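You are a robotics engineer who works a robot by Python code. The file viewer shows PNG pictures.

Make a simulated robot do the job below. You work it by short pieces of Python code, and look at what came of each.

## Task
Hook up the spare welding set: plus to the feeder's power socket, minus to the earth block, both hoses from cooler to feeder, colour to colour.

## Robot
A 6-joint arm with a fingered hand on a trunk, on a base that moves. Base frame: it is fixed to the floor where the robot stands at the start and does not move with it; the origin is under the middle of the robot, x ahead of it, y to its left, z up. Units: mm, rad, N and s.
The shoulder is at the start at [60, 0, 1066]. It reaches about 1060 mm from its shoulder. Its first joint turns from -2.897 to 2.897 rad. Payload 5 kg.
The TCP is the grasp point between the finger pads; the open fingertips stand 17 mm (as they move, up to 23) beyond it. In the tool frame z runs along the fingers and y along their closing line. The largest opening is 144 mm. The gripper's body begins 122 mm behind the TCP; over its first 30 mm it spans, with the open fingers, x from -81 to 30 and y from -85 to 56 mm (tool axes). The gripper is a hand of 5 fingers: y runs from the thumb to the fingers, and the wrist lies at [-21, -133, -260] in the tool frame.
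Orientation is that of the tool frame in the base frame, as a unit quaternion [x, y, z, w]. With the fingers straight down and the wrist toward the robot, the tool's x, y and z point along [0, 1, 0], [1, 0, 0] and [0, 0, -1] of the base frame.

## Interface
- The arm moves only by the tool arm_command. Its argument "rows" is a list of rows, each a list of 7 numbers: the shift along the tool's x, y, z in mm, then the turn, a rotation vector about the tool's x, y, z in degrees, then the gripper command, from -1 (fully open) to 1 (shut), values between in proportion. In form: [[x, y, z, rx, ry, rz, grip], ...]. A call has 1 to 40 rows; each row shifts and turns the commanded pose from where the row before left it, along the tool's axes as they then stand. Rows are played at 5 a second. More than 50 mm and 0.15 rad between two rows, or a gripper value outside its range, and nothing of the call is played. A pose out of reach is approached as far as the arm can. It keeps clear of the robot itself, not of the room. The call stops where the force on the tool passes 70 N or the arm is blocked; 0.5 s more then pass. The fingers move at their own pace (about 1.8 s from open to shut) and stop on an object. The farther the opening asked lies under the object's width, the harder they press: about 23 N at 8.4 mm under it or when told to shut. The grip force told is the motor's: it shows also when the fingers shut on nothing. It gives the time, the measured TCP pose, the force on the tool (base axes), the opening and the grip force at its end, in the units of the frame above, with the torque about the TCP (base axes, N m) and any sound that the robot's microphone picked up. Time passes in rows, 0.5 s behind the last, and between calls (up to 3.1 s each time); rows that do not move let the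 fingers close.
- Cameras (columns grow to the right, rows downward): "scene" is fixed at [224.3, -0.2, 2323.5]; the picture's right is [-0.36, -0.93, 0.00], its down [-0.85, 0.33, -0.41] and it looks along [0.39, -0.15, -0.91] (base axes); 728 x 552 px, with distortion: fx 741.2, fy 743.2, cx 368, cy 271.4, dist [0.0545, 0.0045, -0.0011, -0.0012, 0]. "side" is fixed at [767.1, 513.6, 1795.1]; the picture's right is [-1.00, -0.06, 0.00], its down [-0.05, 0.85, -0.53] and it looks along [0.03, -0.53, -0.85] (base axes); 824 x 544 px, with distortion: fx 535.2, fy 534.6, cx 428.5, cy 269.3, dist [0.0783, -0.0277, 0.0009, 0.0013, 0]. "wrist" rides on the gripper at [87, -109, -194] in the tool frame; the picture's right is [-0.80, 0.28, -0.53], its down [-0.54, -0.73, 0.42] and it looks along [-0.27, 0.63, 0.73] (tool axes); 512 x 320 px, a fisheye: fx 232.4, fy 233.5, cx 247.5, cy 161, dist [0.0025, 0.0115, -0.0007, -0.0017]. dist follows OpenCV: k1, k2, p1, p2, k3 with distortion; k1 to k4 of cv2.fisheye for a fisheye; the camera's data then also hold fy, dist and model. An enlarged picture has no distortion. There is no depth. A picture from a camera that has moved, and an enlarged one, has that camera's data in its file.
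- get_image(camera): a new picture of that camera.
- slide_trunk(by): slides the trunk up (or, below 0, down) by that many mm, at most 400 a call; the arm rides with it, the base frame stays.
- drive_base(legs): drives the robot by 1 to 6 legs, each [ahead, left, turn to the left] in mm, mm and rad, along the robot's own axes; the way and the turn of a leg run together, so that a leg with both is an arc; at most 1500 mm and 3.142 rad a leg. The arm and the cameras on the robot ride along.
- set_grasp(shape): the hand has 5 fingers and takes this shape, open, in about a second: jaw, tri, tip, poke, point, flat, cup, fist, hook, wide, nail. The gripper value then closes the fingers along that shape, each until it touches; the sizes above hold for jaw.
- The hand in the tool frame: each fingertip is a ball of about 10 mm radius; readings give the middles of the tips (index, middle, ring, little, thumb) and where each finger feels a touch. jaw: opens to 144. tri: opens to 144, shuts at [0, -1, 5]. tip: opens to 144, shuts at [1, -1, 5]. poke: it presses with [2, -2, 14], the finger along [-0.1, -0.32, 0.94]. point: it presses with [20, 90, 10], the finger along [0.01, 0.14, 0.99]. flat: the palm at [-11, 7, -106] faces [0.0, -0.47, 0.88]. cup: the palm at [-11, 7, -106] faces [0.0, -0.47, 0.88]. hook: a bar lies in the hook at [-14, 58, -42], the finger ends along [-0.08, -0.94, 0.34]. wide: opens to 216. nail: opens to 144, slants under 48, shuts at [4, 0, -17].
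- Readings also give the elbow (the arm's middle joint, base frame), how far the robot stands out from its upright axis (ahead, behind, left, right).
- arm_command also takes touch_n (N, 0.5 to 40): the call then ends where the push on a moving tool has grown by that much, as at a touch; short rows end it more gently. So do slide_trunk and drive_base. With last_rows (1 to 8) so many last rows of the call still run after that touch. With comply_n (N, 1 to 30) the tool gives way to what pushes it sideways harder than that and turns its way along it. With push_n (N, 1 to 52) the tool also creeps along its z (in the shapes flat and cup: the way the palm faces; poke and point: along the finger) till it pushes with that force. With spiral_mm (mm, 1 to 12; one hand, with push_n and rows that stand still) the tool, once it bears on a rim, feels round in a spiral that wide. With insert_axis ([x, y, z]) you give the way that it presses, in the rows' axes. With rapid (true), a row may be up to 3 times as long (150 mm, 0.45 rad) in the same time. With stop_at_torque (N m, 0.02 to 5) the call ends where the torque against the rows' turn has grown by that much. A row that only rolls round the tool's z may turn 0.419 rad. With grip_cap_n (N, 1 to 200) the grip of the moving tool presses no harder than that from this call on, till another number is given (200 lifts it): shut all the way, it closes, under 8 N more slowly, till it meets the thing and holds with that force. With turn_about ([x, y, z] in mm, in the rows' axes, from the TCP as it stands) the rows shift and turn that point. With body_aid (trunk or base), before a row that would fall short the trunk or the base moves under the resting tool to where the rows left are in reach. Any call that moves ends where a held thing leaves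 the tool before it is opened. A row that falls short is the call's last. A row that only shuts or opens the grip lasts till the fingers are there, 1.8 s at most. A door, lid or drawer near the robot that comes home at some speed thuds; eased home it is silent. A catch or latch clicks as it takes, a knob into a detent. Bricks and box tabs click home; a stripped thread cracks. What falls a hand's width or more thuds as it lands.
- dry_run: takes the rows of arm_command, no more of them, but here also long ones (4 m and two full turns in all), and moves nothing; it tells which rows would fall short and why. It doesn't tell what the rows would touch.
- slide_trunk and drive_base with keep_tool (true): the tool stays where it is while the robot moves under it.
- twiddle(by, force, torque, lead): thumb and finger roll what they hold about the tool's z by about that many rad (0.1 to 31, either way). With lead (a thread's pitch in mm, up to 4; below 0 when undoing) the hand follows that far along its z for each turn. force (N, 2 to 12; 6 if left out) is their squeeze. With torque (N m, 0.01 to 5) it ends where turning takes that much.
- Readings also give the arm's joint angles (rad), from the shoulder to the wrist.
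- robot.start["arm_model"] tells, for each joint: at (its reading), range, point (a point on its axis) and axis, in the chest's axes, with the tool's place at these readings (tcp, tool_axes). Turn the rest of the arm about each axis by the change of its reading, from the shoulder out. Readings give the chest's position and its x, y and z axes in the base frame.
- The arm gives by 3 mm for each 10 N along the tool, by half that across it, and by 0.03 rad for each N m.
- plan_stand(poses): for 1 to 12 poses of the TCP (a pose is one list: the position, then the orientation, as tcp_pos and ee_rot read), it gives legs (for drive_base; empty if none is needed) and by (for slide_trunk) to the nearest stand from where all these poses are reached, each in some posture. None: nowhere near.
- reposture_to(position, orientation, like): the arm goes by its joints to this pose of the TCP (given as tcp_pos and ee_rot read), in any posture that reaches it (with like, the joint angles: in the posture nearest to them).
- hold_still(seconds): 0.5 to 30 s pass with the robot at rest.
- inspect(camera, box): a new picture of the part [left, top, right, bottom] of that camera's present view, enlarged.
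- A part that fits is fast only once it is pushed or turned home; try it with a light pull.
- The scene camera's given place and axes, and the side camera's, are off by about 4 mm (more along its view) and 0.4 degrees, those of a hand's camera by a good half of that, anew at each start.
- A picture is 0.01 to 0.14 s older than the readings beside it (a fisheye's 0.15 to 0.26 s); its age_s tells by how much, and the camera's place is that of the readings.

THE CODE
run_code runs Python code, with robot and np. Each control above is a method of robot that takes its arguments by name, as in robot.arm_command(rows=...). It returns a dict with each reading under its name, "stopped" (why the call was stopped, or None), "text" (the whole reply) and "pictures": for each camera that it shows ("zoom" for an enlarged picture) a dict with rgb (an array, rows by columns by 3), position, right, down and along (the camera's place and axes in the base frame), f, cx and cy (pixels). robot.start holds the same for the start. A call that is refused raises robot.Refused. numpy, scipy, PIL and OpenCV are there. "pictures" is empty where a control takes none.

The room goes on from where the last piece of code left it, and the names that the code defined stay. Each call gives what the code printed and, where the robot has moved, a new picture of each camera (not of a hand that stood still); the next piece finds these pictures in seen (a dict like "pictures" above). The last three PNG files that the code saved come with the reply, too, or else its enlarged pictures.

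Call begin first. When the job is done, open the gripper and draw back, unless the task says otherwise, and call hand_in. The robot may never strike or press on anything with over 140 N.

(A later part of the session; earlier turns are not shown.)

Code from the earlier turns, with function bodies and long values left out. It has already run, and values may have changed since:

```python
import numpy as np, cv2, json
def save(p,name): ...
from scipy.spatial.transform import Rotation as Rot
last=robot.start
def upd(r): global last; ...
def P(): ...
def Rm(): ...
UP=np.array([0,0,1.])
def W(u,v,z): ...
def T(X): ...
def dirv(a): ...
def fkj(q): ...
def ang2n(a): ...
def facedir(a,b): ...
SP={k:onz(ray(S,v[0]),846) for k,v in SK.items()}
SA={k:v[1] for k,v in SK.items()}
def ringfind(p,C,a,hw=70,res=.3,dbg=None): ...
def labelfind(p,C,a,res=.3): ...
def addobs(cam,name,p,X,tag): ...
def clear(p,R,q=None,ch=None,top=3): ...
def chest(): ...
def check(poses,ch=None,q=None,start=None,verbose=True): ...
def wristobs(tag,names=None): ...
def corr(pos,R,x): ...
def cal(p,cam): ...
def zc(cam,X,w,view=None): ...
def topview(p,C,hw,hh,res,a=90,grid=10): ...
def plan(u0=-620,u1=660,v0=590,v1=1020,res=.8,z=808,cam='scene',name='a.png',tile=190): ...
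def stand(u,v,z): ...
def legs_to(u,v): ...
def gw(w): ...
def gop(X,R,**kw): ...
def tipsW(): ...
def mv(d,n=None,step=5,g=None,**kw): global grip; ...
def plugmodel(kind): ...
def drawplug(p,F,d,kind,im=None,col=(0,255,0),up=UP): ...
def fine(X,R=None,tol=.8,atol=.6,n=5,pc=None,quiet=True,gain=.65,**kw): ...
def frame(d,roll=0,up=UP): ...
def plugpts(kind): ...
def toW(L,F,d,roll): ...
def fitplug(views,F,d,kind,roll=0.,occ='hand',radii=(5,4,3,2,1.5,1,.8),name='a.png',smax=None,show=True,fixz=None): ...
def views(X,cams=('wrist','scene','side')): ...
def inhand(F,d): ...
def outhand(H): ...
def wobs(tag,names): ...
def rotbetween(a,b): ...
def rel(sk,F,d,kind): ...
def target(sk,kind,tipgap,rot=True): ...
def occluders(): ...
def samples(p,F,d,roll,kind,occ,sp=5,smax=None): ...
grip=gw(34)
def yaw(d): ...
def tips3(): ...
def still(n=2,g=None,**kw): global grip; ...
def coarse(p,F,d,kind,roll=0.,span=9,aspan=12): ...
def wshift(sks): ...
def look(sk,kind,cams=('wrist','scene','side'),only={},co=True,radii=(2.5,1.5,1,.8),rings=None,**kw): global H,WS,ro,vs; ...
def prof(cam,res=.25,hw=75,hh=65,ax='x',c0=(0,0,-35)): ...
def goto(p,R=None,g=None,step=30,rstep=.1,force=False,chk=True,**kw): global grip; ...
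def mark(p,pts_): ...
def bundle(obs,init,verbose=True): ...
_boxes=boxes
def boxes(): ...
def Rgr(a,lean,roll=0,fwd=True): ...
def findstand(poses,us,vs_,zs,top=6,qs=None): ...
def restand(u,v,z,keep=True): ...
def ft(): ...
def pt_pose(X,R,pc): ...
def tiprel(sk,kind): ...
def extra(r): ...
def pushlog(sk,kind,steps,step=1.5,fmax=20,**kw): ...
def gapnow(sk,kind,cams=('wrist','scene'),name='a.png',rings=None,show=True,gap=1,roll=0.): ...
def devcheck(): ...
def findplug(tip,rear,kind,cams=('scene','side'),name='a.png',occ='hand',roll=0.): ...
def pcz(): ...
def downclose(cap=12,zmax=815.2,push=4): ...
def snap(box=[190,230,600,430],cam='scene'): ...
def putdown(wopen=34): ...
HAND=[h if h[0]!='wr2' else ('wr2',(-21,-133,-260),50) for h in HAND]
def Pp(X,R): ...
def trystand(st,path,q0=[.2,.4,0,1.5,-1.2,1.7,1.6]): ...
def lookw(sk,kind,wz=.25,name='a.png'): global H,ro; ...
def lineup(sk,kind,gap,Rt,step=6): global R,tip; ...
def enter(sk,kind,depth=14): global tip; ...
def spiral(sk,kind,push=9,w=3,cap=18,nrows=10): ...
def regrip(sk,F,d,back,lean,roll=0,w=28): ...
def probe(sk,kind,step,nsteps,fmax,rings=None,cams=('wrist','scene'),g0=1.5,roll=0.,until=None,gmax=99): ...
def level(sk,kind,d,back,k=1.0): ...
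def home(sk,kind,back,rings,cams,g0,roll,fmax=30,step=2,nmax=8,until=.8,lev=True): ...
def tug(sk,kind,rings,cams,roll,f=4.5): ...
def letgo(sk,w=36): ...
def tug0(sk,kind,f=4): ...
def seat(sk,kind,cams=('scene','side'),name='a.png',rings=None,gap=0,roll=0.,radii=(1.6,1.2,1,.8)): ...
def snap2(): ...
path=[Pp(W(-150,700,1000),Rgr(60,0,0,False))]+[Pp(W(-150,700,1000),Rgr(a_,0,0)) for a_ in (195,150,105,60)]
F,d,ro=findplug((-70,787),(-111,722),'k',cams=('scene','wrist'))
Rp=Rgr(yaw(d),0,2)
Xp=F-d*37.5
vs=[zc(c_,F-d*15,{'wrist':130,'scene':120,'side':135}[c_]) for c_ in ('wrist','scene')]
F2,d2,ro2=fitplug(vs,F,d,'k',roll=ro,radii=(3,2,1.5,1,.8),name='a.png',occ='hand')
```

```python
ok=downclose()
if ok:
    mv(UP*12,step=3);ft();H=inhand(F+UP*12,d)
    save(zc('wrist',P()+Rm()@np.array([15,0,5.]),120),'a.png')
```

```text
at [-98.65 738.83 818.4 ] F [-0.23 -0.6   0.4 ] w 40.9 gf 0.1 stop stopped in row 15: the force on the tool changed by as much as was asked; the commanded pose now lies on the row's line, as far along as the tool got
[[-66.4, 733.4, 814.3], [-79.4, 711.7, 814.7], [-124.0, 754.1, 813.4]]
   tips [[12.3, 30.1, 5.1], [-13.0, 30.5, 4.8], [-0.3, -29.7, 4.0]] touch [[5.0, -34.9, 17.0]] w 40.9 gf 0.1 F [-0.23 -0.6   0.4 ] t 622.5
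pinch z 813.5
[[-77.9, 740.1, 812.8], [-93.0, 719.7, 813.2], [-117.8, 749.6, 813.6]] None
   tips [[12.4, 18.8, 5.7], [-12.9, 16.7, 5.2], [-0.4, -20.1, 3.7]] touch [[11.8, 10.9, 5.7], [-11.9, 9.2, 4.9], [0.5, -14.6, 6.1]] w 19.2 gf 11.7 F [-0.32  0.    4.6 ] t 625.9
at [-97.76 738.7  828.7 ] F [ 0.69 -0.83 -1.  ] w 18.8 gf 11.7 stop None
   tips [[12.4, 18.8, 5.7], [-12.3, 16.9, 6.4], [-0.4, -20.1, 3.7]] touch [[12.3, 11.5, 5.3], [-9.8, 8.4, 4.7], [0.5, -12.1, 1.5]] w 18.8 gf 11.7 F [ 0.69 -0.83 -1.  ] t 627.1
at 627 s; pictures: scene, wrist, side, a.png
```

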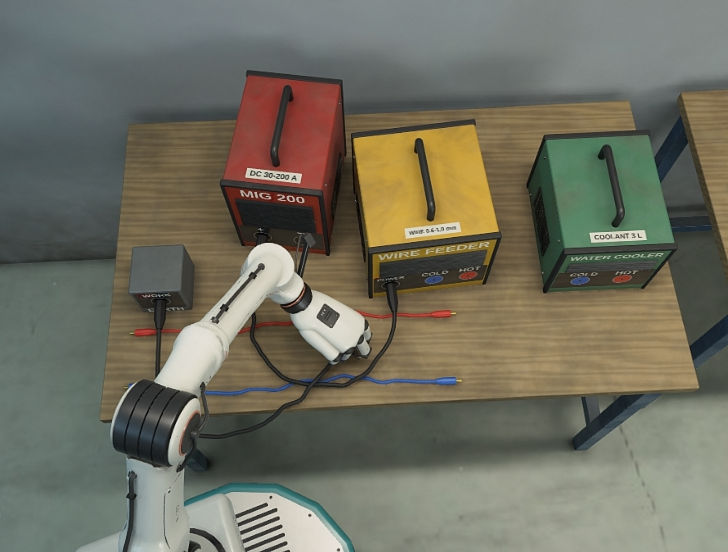

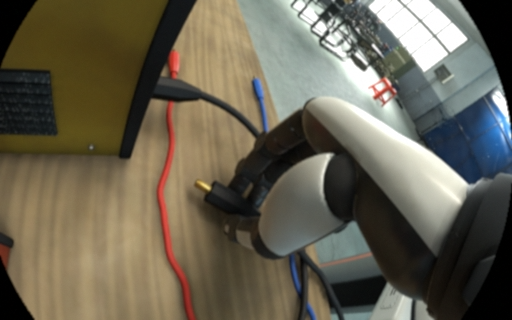

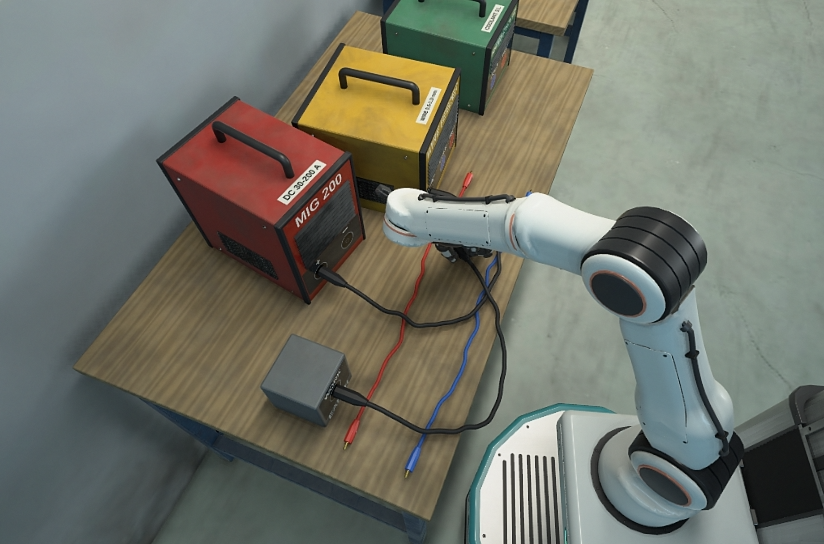

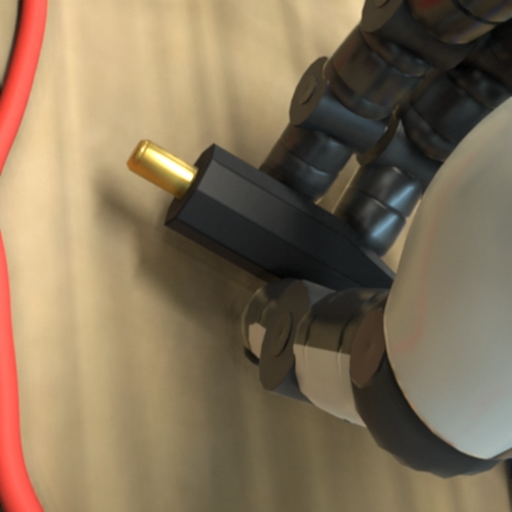

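```python
sk='minus';a=SA[sk];n_=dirv(a)
path=[Pp(W(-100,738,865),Rp),Pp(W(-190,790,875),Rgr(72,20,10)),Pp(SP[sk]-n_*95+UP*3,Rgr(a,33,15))]
print(check(path))
for p,R_ in path: goto(p,R_,step=12,rstep=.06);ft()
H=(np.array([37.5,0,4.]),np.array([1.,0,0]));ro=0.
look(sk,'k',cams=('wrist','scene','side'))
```

```text
to [-100.  738.  870.] smin 0.38 marg 0.77 err 0.0 (53, 'cam', 'migg') [ 0.66  0.37  0.    1.78 -1.14  1.48  1.67]
  to [-191.  789.  880.] smin 0.39 marg 0.46 err 0.1 (71, 'cam', 'migg') [ 0.37  0.21  0.    2.1  -1.42  1.25  2.25]
  to [-199.  872.  867.] smin 0.35 marg 0.35 err 0.1 (75, 'thM', 'table') [ 0.32  0.34  0.    2.1  -1.77  1.13  2.66]
True
at [-102.7   738.99  869.  ] err [-2.56  0.99 -1.  ] aerr [-0.41  0.03 -0.34] F [ 1.2   0.18 -0.8 ] w 18.5 gf 12.3
   tips [[12.9, 19.9, 4.6], [-13.1, 16.7, 6.3], [-0.4, -20.1, 3.7]] touch [[11.3, 12.1, 6.9], [-11.3, 9.8, 5.4], [0.0, -10.5, 3.2]] w 18.5 gf 12.3 F [ 1.2   0.18 -0.8 ] t 628.5
at [-191.28  787.38  879.7 ] err [ 0.   -1.15  0.07] aerr [ 0.19 -0.15  0.32] F [ 0.06  0.13 -1.3 ] w 18.4 gf 11.9
   tips [[11.4, 19.8, 6.0], [-13.1, 16.7, 6.3], [-0.4, -20.1, 3.7]] touch [[12.4, 12.3, 6.8], [-10.9, 10.2, 6.5], [-0.5, -11.4, 2.9]] w 18.4 gf 11.9 F [ 0.06  0.13 -1.3 ] t 630.7
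at [-197.47  871.16  868.6 ] err [ 1.75 -0.55  1.54] aerr [ 0.13 -0.01 -0.05] F [-0.22  0.35 -0.6 ] w 18.2 gf 12.3
   tips [[11.4, 19.8, 6.0], [-11.3, 17.5, 4.9], [-0.4, -20.1, 3.7]] touch [[12.0, 11.3, 6.8], [-10.8, 9.5, 4.6], [-0.6, -11.0, 2.5]] w 18.2 gf 12.3 F [-0.22  0.35 -0.6 ] t 633.5
  wshift [ 0.69 -0.67  0.31] ['minus']
fit F [-192.47  906.75  881.49] yaw 86.9 pitch 25.7 roll -15.2 good 0.98
  H [37.82  0.73  8.87] [-0.16  6.42]
  tip right -2.7 up 28.4 ahead -47.7 | face right -0.9 up 21.5 ahead -62.0 | dir right -6.7 up 25.7 deg
at 634 s; pictures: scene, wrist, side, a.png
```

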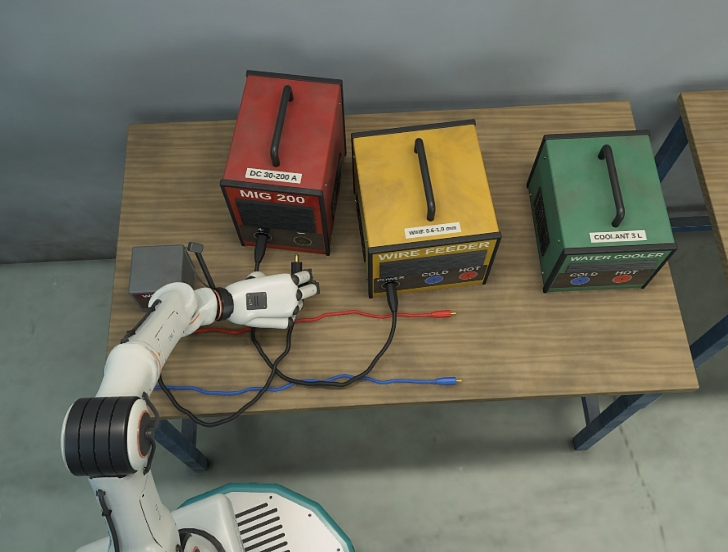

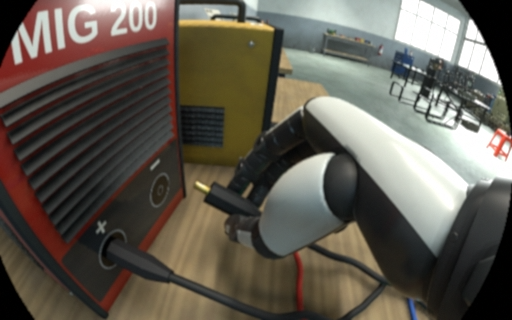

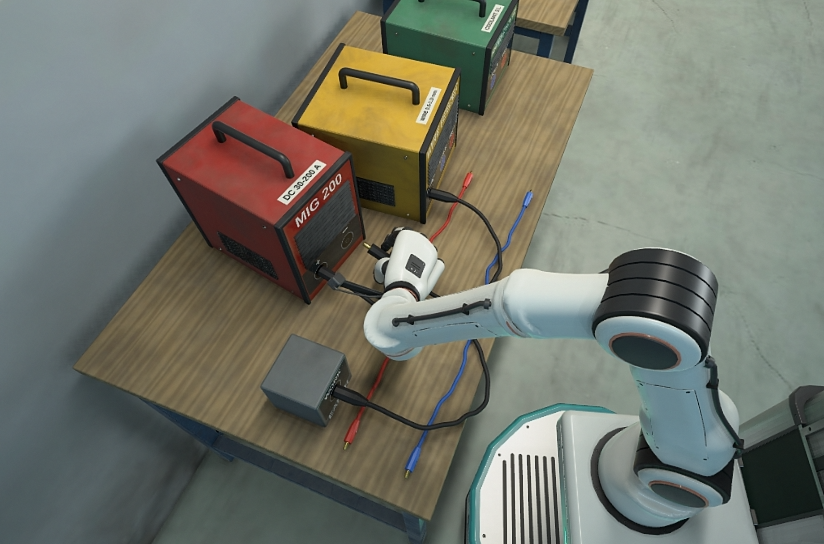

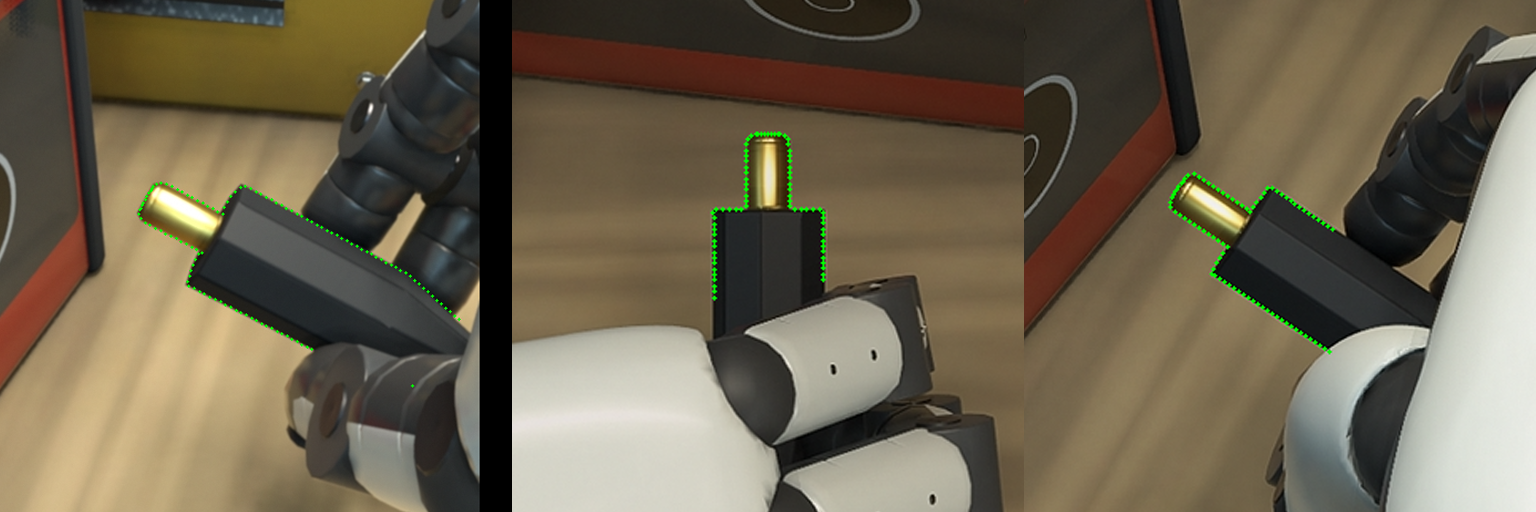

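```python
for rl in (20,24,27,30):
    Rt=Rgr(a,5,rl);R_=rotbetween(Rt@np.array([1,0,.07]),n_)@Rt
    print(rl,clear(pt_pose(SP[sk],R_,H[0]),R_,top=3), T(pt_pose(SP[sk],R_,H[0])+R_@np.array([0,-52,-42])))
Rt=Rgr(a,5,25)
lineup(sk,'k',24,Rt);ft()
lookw(sk,'k')
```

```text
20 [(4, 'rod', 'migg'), (74, 'thM', 'table'), (90, 'wr', 'earth')] [-252.71  939.08  887.18]
24 [(6, 'idxK', 'migg'), (70, 'thM', 'table'), (74, 'wr', 'earth')] [-254.41  939.4   882.51]
27 [(6, 'idxK', 'migg'), (62, 'wr', 'earth'), (66, 'thM', 'table')] [-255.48  939.6   878.93]
30 [(6, 'idxK', 'migg'), (50, 'wr', 'earth'), (62, 'thM', 'table')] [-256.36  939.76  875.3 ]
at [-199.11  884.61  863.3 ] err [-0.34  1.64 -0.51] aerr [-0.19  0.1  -0.18] F [ 0.82 -0.26 -0.3 ] w 18.3 gf 11.9
fine: err [0.21 0.2  0.35] aerr [-0.12  0.12 -0.02] F [ 0.24 -1.08 -1.4 ] n 3
   tips [[11.4, 19.8, 6.0], [-11.3, 17.5, 4.9], [0.0, -19.0, 4.2]] touch [[11.8, 12.0, 6.6], [-9.9, 10.2, 5.1], [0.3, -11.1, 2.6]] w 18.3 gf 12.4 F [ 0.24 -1.08 -1.4 ] t 639.1
fit F [-186.66  927.53  862.04] yaw 79.3 pitch 2.0 roll -16.5 good 0.95
  tip before [53.72  0.69 10.66] wrist only [53.08  2.6   9.22] taken [53.06  2.69  9.38]
  tip right 1.2 up 2.5 ahead -24.6 | face right 1.2 up 2.2 ahead -40.6 | dir right 0.1 up 1.0 deg
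at 640 s; pictures: scene, wrist, side, a.png
```

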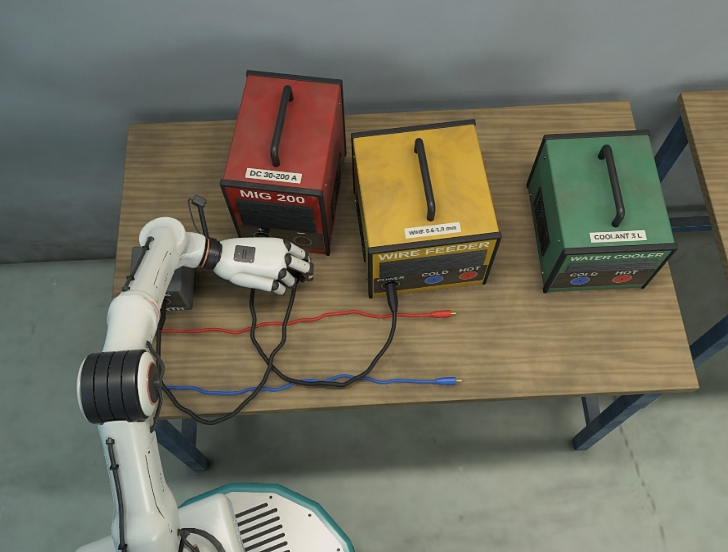

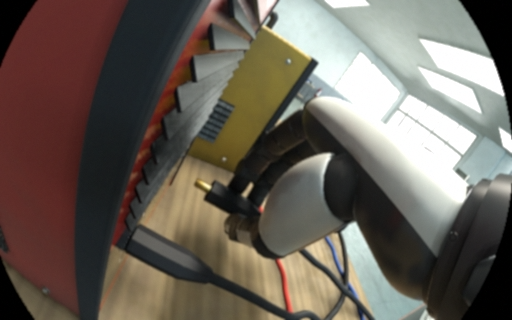

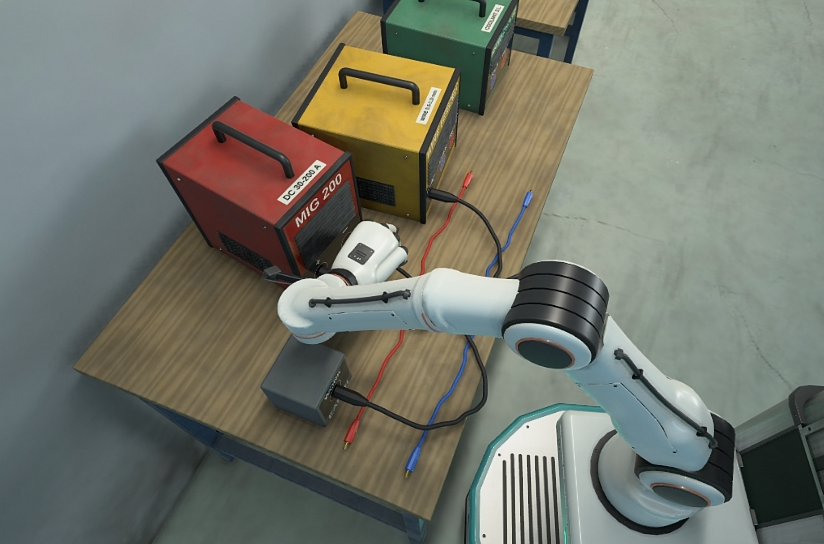

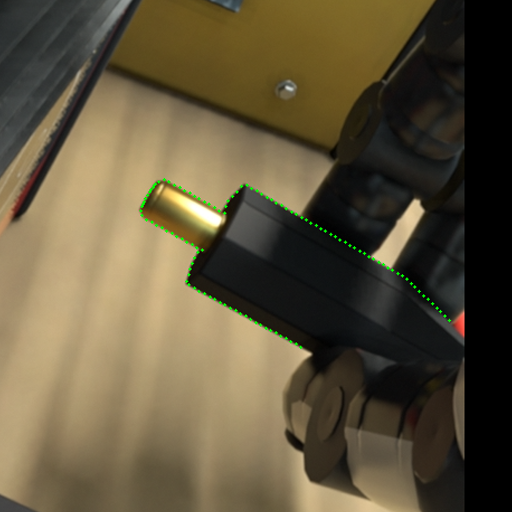

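```python
pf=pt_pose(SP[sk],Rm(),H[0])
for k,c,A,h in boxes():
    if k.startswith('mig'):
        print(k,T(c),h)
        for n,x,r in HAND+[('rod2',(65,-108,-203),10),('rod3',(80,-115,-205),10)]:
            X=pf+Rm()@np.array(x,float);dd=np.abs(A@(X-c))-h;dist=np.linalg.norm(np.maximum(dd,0))+min(dd.max(),0)-r
            if dist<30: print('  ',n,T(X).round(),dd.round(),round(dist))
Xc=P()+Rm()@np.array([60,-105,-200.])
save(np.hstack([zc('scene',Xc,330)['rgb'],zc('side',Xc,330)['rgb']]),'a.png')
```

```text
mig [-194.47 1138.68  937.  ] [105.    5.5 137. ]
migh [-194.47 1138.68 1099.  ] [ 12. 125.  28.]
migg [-224.67  976.48  984.5 ] [105.    5.5  89.5]
   idxK [-189.  942.  961.] [-63.  22. -66.] 9
   idxP [-163.  931.  926.] [-36.  28. -31.] 16
   palm1 [-246.  937.  980.] [-92.  37. -85.] 14
   palm3 [-306.  939.  990.] [-32.  46. -84.] 18
   thB [-275.  943.  939.] [-61.  37. -44.] 13
   thM [-256.  939.  878.] [-82.  37.  17.] 28
   rod [-360.  986. 1005.] [ 30.  10. -69.] 20
   rod2 [-366. 1007. 1006.] [ 39.  -2. -68.] 29
Traceback (most recent call last):
  File "code106", line 9, in <module>
    save(np.hstack([zc('scene',Xc,330)['rgb'],zc('side',Xc,330)['rgb']]),'a.png')
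         ~~~~~~~~~^^^^^^^^^^^^^^^^^^^^^^^^^^^^^^^^^^^^^^^^^^^^^^^^^^^^^^
ValueError: all the input array dimensions except for the concatenation axis must match exactly, but along dimension 0, the array at index 0 has size 549 and the array at index 1 has size 543
at 640 s; pictures: 1219_zoom.png, 1220_zoom.png
```

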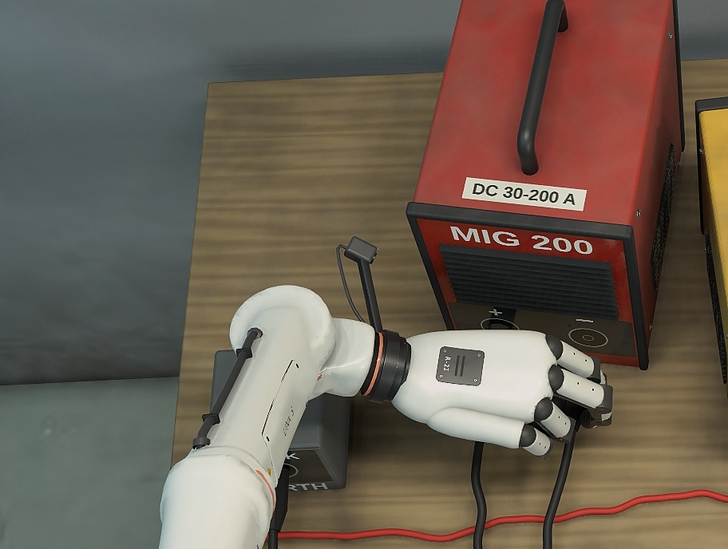

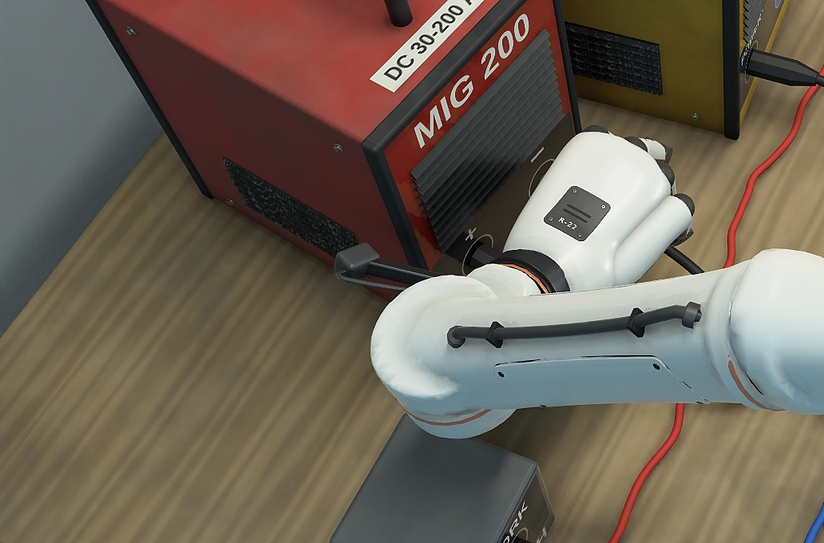

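```python
def boxes():
    return [(k,c_,A,h if not (k.endswith('g') and k!='mig') else np.array([h[0],5.5,h[2]])) for k,c_,A,h in _boxes()]
print([(k,h) for k,c_,A,h in boxes()]);print(clear(pf,Rm(),top=4))
tn=np.array([53.5,1.2,6.6]);dd=np.array([1,.01,.045]);dd/=np.linalg.norm(dd);H=(tn-dd*16,dd)
tiprel(sk,'k')
R=rotbetween(Rm()@H[1],n_)@Rm();tip=tn
print(clear(pt_pose(SP[sk],R,H[0]),R,top=3))
```

```text
[('mig', array([105., 165., 137.])), ('migh', array([ 12., 125.,  28.])), ('migg', array([105. ,   5.5,  89.5])), ('feed', array([137.5, 160. , 117. ])), ('feedh', array([ 12., 120.,  28.])), ('feedg', array([137.5,   5.5,  69.5])), ('cool', array([110., 150., 102.])), ('coolh', array([ 12., 110.,  28.])), ('coolg', array([110. ,   5.5,  54.5])), ('earth', array([55. , 50. , 58.5])), ('table', array([630, 372,  50]))]
[(9, 'idxK', 'migg'), (14, 'idxK', 'mig'), (65, 'thM', 'table'), (66, 'wr', 'earth')]
  tip right -1.3 up 4.4 ahead -24.4 | face right -1.0 up 3.4 ahead -40.4 | dir right -1.0 up 3.8 deg
[(2, 'idxK', 'migg'), (8, 'idxK', 'mig'), (67, 'thM', 'table')]
at 640 s; pictures: none, as the robot has not moved
```

```python
dd2=np.array([1,.01,.085]);dd2/=np.linalg.norm(dd2)
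R=rotbetween(Rm()@dd2,n_)@Rm()
print(clear(pt_pose(SP[sk],R,H[0]),R,top=3))
fine(SP[sk]-n_*14,R,pc=tn,n=3)
x=enter(sk,'k');ft()
```

```text
[(6, 'idxK', 'migg'), (12, 'idxK', 'mig'), (65, 'thM', 'table')]
fine: err [-0.31 -2.05 -0.67] aerr [ 0.14 -0.44  0.01] F [-0.   -0.63 -1.5 ] n 2
fine: err [-0.58 -1.17  0.1 ] aerr [ 0.13 -0.33  0.  ] F [-0.28  1.17 -1.1 ] n 4
  tip right -0.4 up 0.1 ahead -5.3 | face right -0.1 up -0.5 ahead -21.2 | dir right -1.0 up 2.3 deg
at [-191.71  918.14  861.2 ] F [-0.7  -0.44 -0.3 ] w 18.4 gf 12.8 stop stopped in row 11: the force on the tool changed by as much as was asked; the commanded pose now lies on the row's line, as far along as the tool got
  tip right -0.7 up -0.2 ahead 3.2 | face right -0.5 up -0.8 ahead -12.8 | dir right -1.0 up 2.3 deg
["stopped in row 11: the force on the tool changed by as much as was asked; the commanded pose now lies on the row's line, as far along as the tool got"]
   tips [[11.4, 19.8, 6.0], [-11.3, 17.5, 4.9], [-0.6, -19.4, 3.2]] touch [[11.9, 12.2, 5.6], [-10.8, 10.8, 6.5], [0.1, -11.4, 3.4]] w 18.4 gf 12.8 F [-0.7  -0.44 -0.3 ] t 648.1
at 648 s; pictures: scene, wrist, side
```

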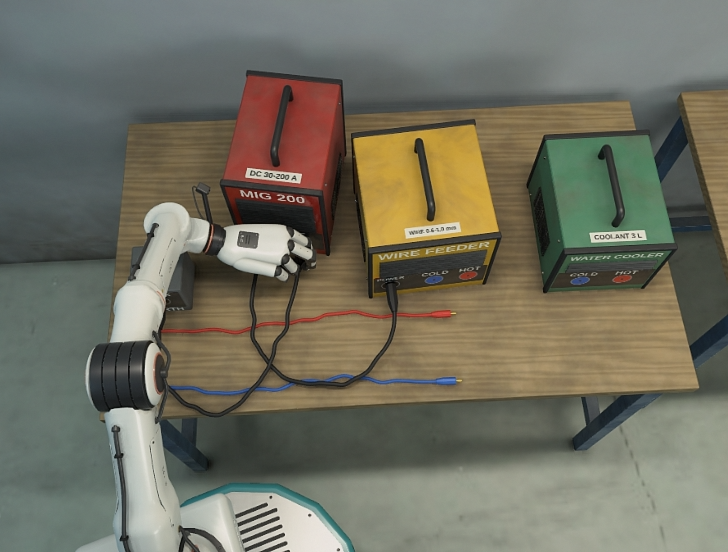

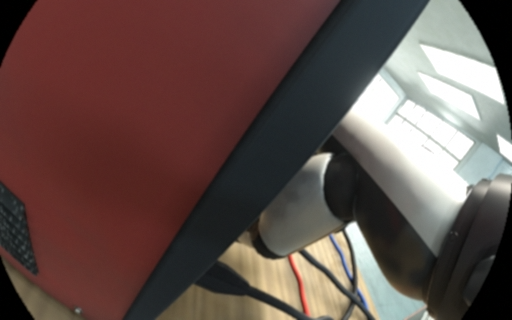

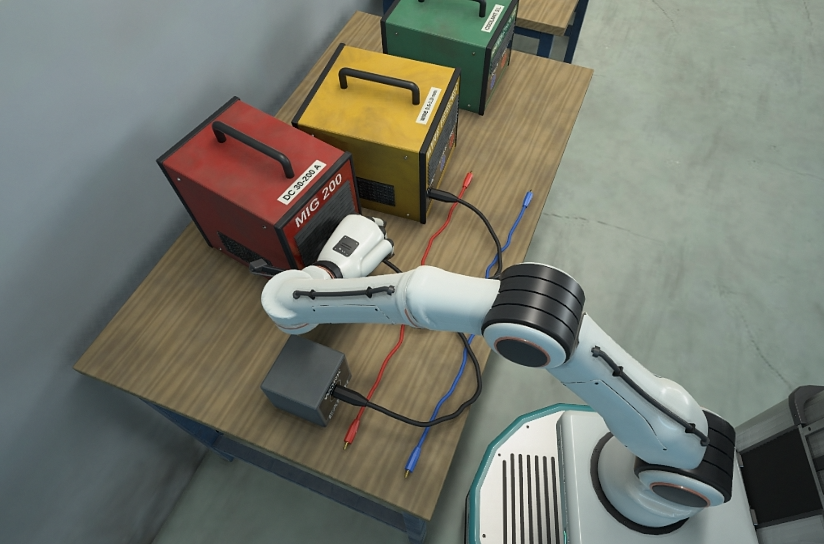

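```python
r=pushlog(sk,'k',4,step=1.2,fmax=7)
```

```text
face ahead -12.6 right -0.5 up -1.1 | F along -2.6 right -0.2 up -0.3 gf 12.5 tipx [11.4, -11.3, -0.6] []
face ahead -11.7 right -0.5 up -1.9 | F along -4.4 right 0.2 up 0.4 gf 12.1 tipx [11.4, -13.2, 0.1] []
face ahead -9.8 right -0.2 up -0.5 | F along -5.6 right 0.2 up 0.2 gf 12.2 tipx [11.4, -13.2, -0.6] []
face ahead -6.9 right 0.3 up -0.5 | F along -3.7 right -0.4 up -0.0 gf 12.5 tipx [11.4, -13.5, -0.6] []
at 652 s; pictures: scene, wrist, side
```

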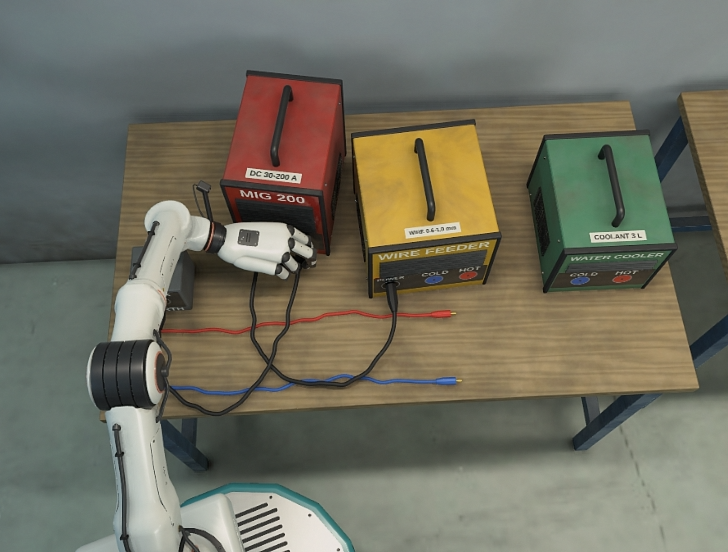

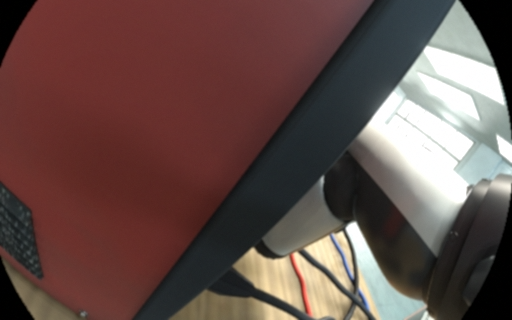

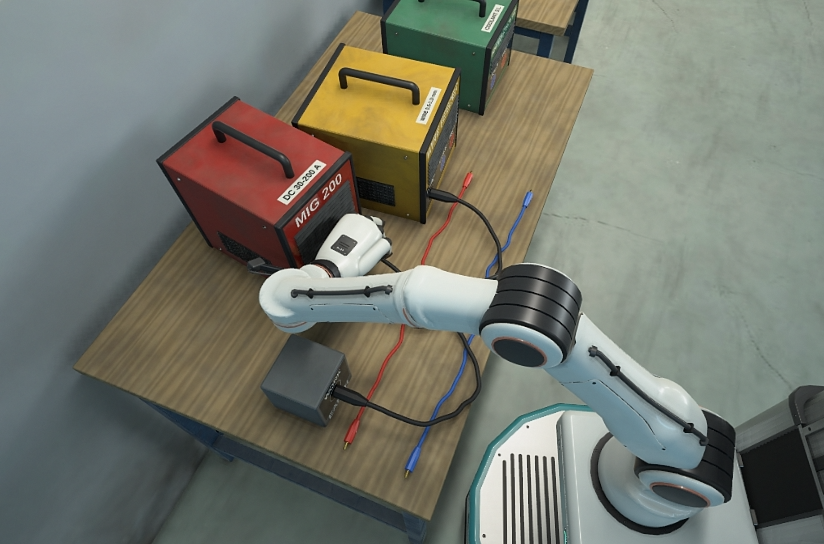

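```python
still(2,grip_cap_n=200);ft()
def pushsnap(sk,kind,n=8,step=1.5,fmax=19):
    for i in range(n):
        r=pushlog(sk,kind,1,step=step,fmax=99);f=np.array(r.get('mean force',r['force']))@dirv(SA[sk])
        if any('snap' in l or 'click' in l for l in extra(r)): return True
        if abs(f)>fmax or r['stopped']: return False
    return False
print(pushsnap(sk,'k'));ft()
```

```text
tips [[12.3, 18.7, 5.8], [-13.5, 17.4, 5.5], [1.0, -19.3, 4.1]] touch [[12.6, 12.6, 6.3], [-10.3, 10.2, 6.4], [0.0, -10.5, 3.1]] w 17.8 gf 23.0 F [-1.29 -3.47 -0.8 ] t 652.3
face ahead -7.3 right -0.5 up -0.1 | F along -4.2 right -0.3 up -0.6 gf 23.1 tipx [12.3, -13.5, 1.0] []
face ahead -6.2 right 0.6 up -1.5 | F along -8.0 right -0.6 up 0.7 gf 23.4 tipx [12.3, -13.5, -0.2] []
face ahead -5.4 right 0.4 up -1.6 | F along -11.1 right -0.1 up 0.8 gf 23.0 tipx [12.3, -13.5, -0.2] []
face ahead -6.0 right 0.1 up -2.5 | F along -12.2 right 0.3 up 0.3 gf 23.3 tipx [12.3, -13.5, -0.2] []
face ahead -5.7 right 0.6 up -2.7 | F along -13.6 right -0.4 up 0.5 gf 23.1 tipx [12.8, -13.5, -1.0] []
face ahead -5.2 right -0.1 up -1.7 | F along -16.6 right -0.8 up 0.6 gf 22.6 tipx [12.8, -13.5, -1.0] []
face ahead -3.8 right 1.8 up -1.8 | F along -18.3 right -0.8 up 1.6 gf 23.0 tipx [12.2, -12.9, -2.1] []
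face ahead -3.6 right 1.6 up -2.2 | F along -19.3 right 1.2 up 2.4 gf 23.2 tipx [12.2, -12.9, -2.1] []
False
   tips [[12.2, 18.7, 5.1], [-12.9, 17.4, 6.1], [-2.1, -19.4, 2.7]] touch [[11.8, 11.6, 5.3], [-12.1, 10.7, 5.9], [-1.8, -10.0, 3.8]] w 17.8 gf 23.2 F [ -2.23 -19.02   3.2 ] t 659.7
at 660 s; pictures: scene, wrist, side
```

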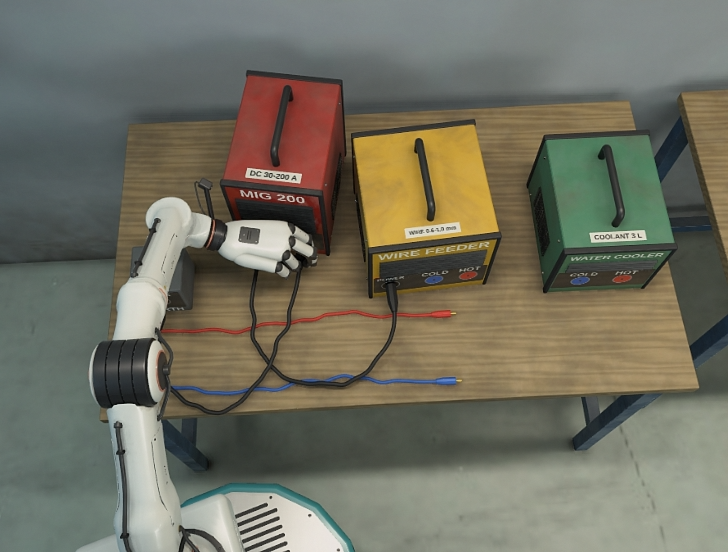

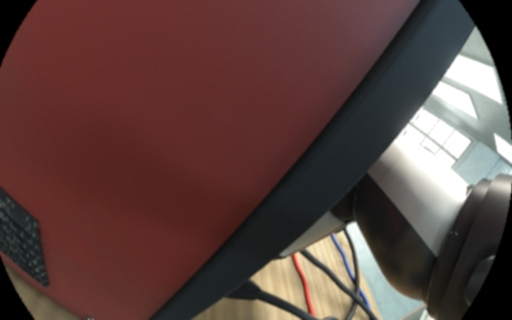

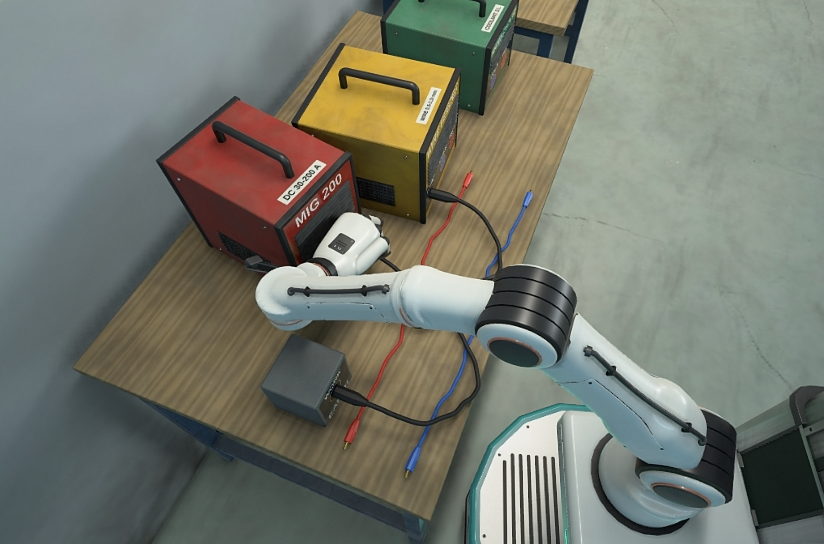

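```python
print(clear(P(),Rm(),top=3),T(last['moment']),last.get('mean moment'), T(np.degrees(Rot.from_matrix(Rm()@R.T).as_rotvec())))
e_=dirv(SA[sk]-90)
def nudge(sk,right=0,up=0,fwd=0,kind='k'):
    n_=dirv(SA[sk]);e_=dirv(SA[sk]-90);s=Rm().T@(e_*right+UP*up+n_*fwd)/2
    r=upd(robot.arm_command(rows=[[*map(float,s),0,0,0,grip]]*2+[[0,0,0,0,0,0,grip]]*2));F,d=outhand(H);f=np.array(r.get('mean force',r['force']));x=F-SP[sk]
    print('nudge',(right,up,fwd),'face ahead %.1f right %.1f up %.1f | F along %.1f right %.1f up %.1f'%(x@n_,x@e_,x[2],f@n_,f@e_,f[2]),extra(r));return r
nudge(sk,-1,1.5);nudge(sk,0,1.5)
```

```text
[(9, 'idxK', 'migg'), (15, 'idxK', 'mig'), (63, 'thM', 'table')] [-0.03 -0.04 -0.18] None [-0.17 -0.24 -0.78]
nudge (-1, 1.5, 0) face ahead -2.7 right 0.9 up -2.7 | F along -21.1 right 1.7 up 1.8 []
nudge (0, 1.5, 0) face ahead -2.3 right 1.0 up -1.7 | F along -20.7 right 1.4 up 0.2 []
at 662 s; pictures: scene, wrist, side
```

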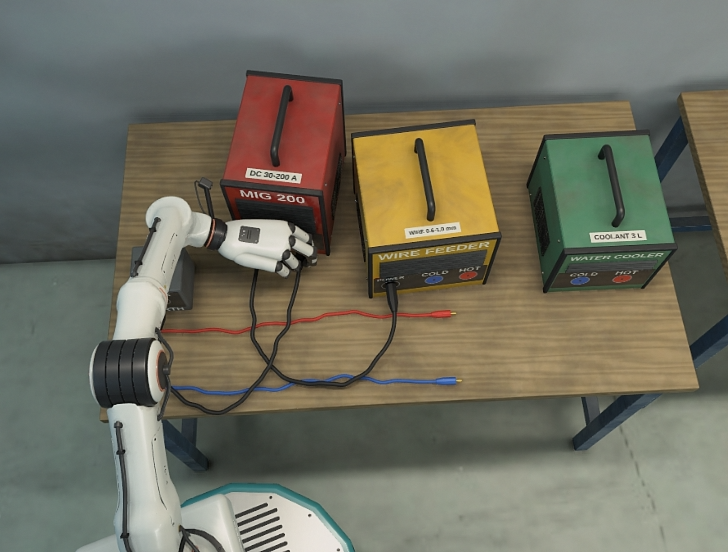

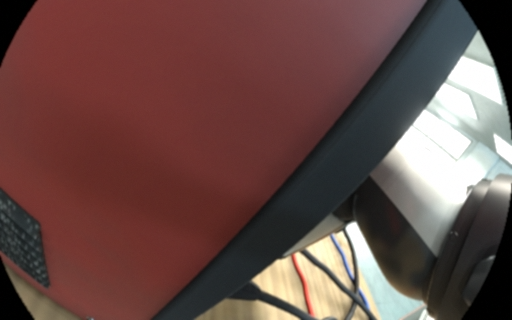

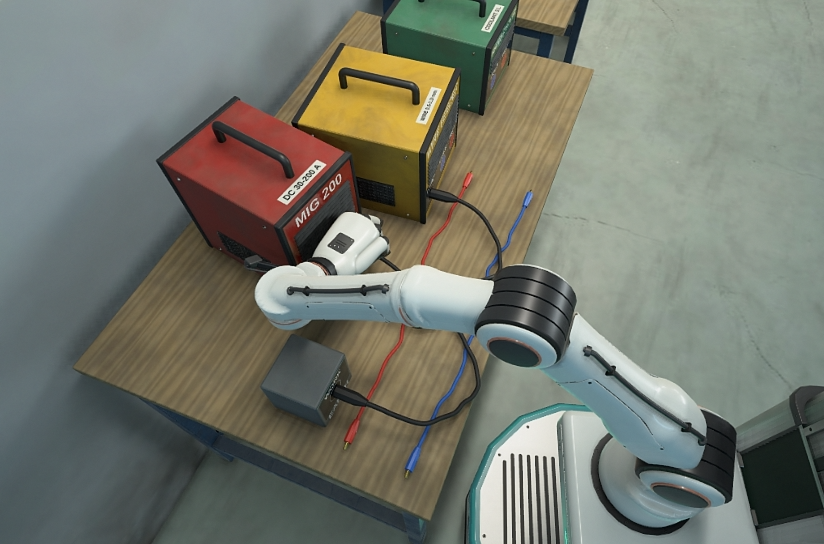

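```python
r=nudge(sk,0.5,1.5);r=nudge(sk,0.5,1.2);ft()
print(T(last['moment']))
```

```text
nudge (0.5, 1.5, 0) face ahead -2.9 right 0.7 up 0.5 | F along -18.9 right 1.8 up -1.6 []
nudge (0.5, 1.2, 0) face ahead -2.7 right 0.7 up 0.8 | F along -18.6 right 1.5 up -1.6 []
   tips [[12.2, 18.7, 5.1], [-13.1, 17.4, 6.0], [-3.3, -19.3, 3.1]] touch [[11.8, 10.4, 6.0], [-11.7, 11.2, 5.6], [-2.3, -11.6, 2.5]] w 17.7 gf 22.4 F [ -1.95 -19.24  -3.1 ] t 663.3
[-0.09 -0.04 -0.16]
at 663 s; pictures: scene, wrist, side
```

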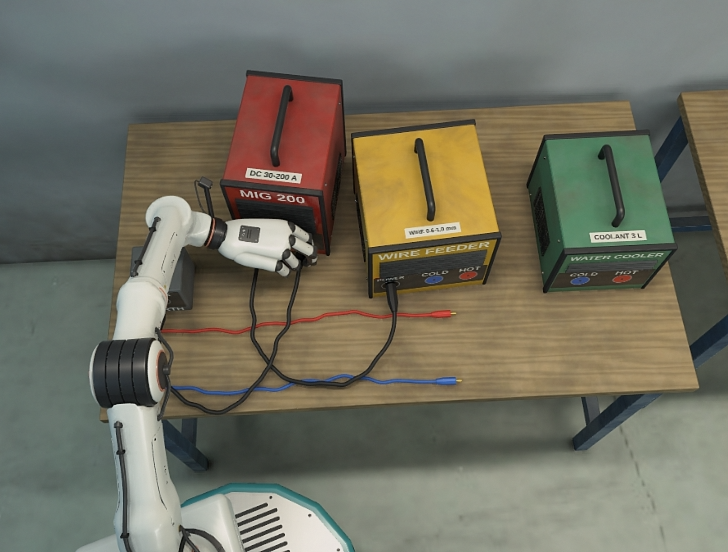

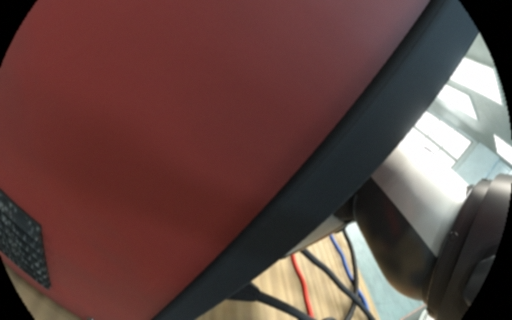

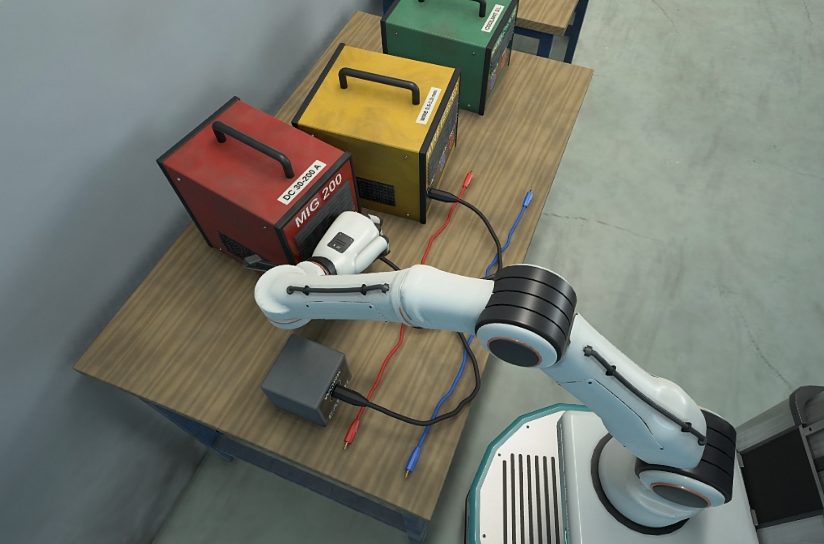

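```python
r=nudge(sk,1.5,0);r=nudge(sk,0,0,1.5);ft()
print(T(last['moment']),clear(P(),Rm(),top=2))
```

```text
nudge (1.5, 0, 0) face ahead -2.1 right 2.1 up 1.5 | F along -16.6 right -1.8 up -2.8 []
nudge (0, 0, 1.5) face ahead -1.8 right 2.2 up 1.6 | F along -18.3 right -1.5 up -3.0 []
   tips [[11.9, 18.7, 4.9], [-13.1, 17.4, 6.0], [-3.3, -19.3, 3.1]] touch [[11.6, 9.9, 5.9], [-12.1, 10.3, 6.5], [-3.0, -10.2, 2.1]] w 17.0 gf 23.1 F [ -4.28 -17.58  -2.6 ] t 665.1
[-0.07 -0.   -0.08] [(7, 'idxK', 'migg'), (13, 'idxK', 'mig')]
at 665 s; pictures: scene, wrist, side
```

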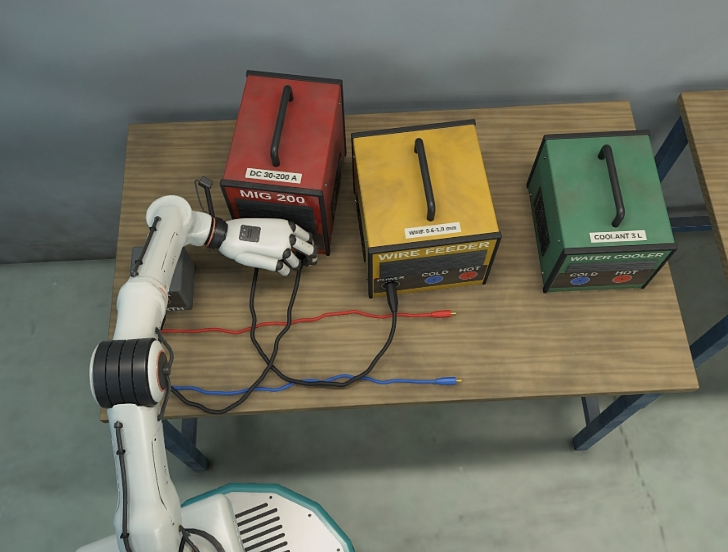

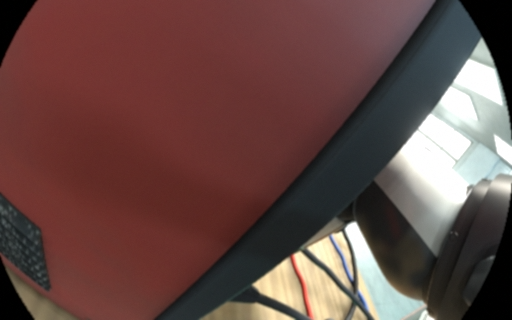

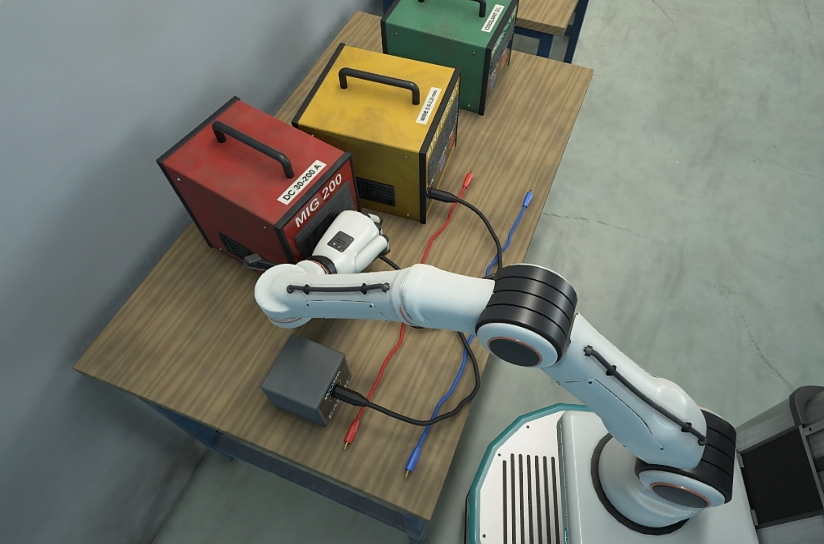

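```python
r=nudge(sk,-.8,-1.8);r=nudge(sk,0,0,1.0);ft()
got=any('snap' in l for l in extra(r));print(got)
for i in range(8):
    if np.array(last.get('mean force',last['force']))@n_>-3: break
    nudge(sk,0,0,-2.2)
ft()
```

```text
nudge (-0.8, -1.8, 0) face ahead -2.2 right 2.3 up 1.0 | F along -19.1 right -0.6 up -0.3 []
nudge (0, 0, 1.0) face ahead -1.8 right 2.4 up 0.7 | F along -21.9 right -0.5 up -0.2 []
   tips [[11.9, 18.7, 4.9], [-13.1, 17.4, 6.0], [-4.1, -19.0, 2.4]] touch [[11.9, 11.5, 5.1], [-12.3, 10.5, 5.7], [-4.1, -10.4, 2.8]] w 17.4 gf 23.1 F [ -3.99 -21.06   0.  ] t 666.9
False
nudge (0, 0, -2.2) face ahead -2.1 right 2.3 up 0.7 | F along -18.3 right -0.6 up -0.3 []
nudge (0, 0, -2.2) face ahead -2.5 right 2.0 up 0.9 | F along -12.7 right 0.1 up -2.1 []
nudge (0, 0, -2.2) face ahead -1.6 right 1.0 up 1.3 | F along -6.3 right 0.0 up -2.2 []
nudge (0, 0, -2.2) face ahead -2.0 right 0.8 up 1.5 | F along -2.8 right -0.7 up -2.9 []
   tips [[11.9, 18.7, 4.9], [-13.1, 17.4, 6.0], [-2.5, -18.2, 4.5]] touch [[11.3, 11.6, 6.3], [-12.2, 10.2, 6.4], [-1.8, -11.2, 2.8]] w 16.9 gf 23.1 F [-1.44 -2.68 -2.1 ] t 670.5
at 671 s; pictures: scene, wrist, side
```

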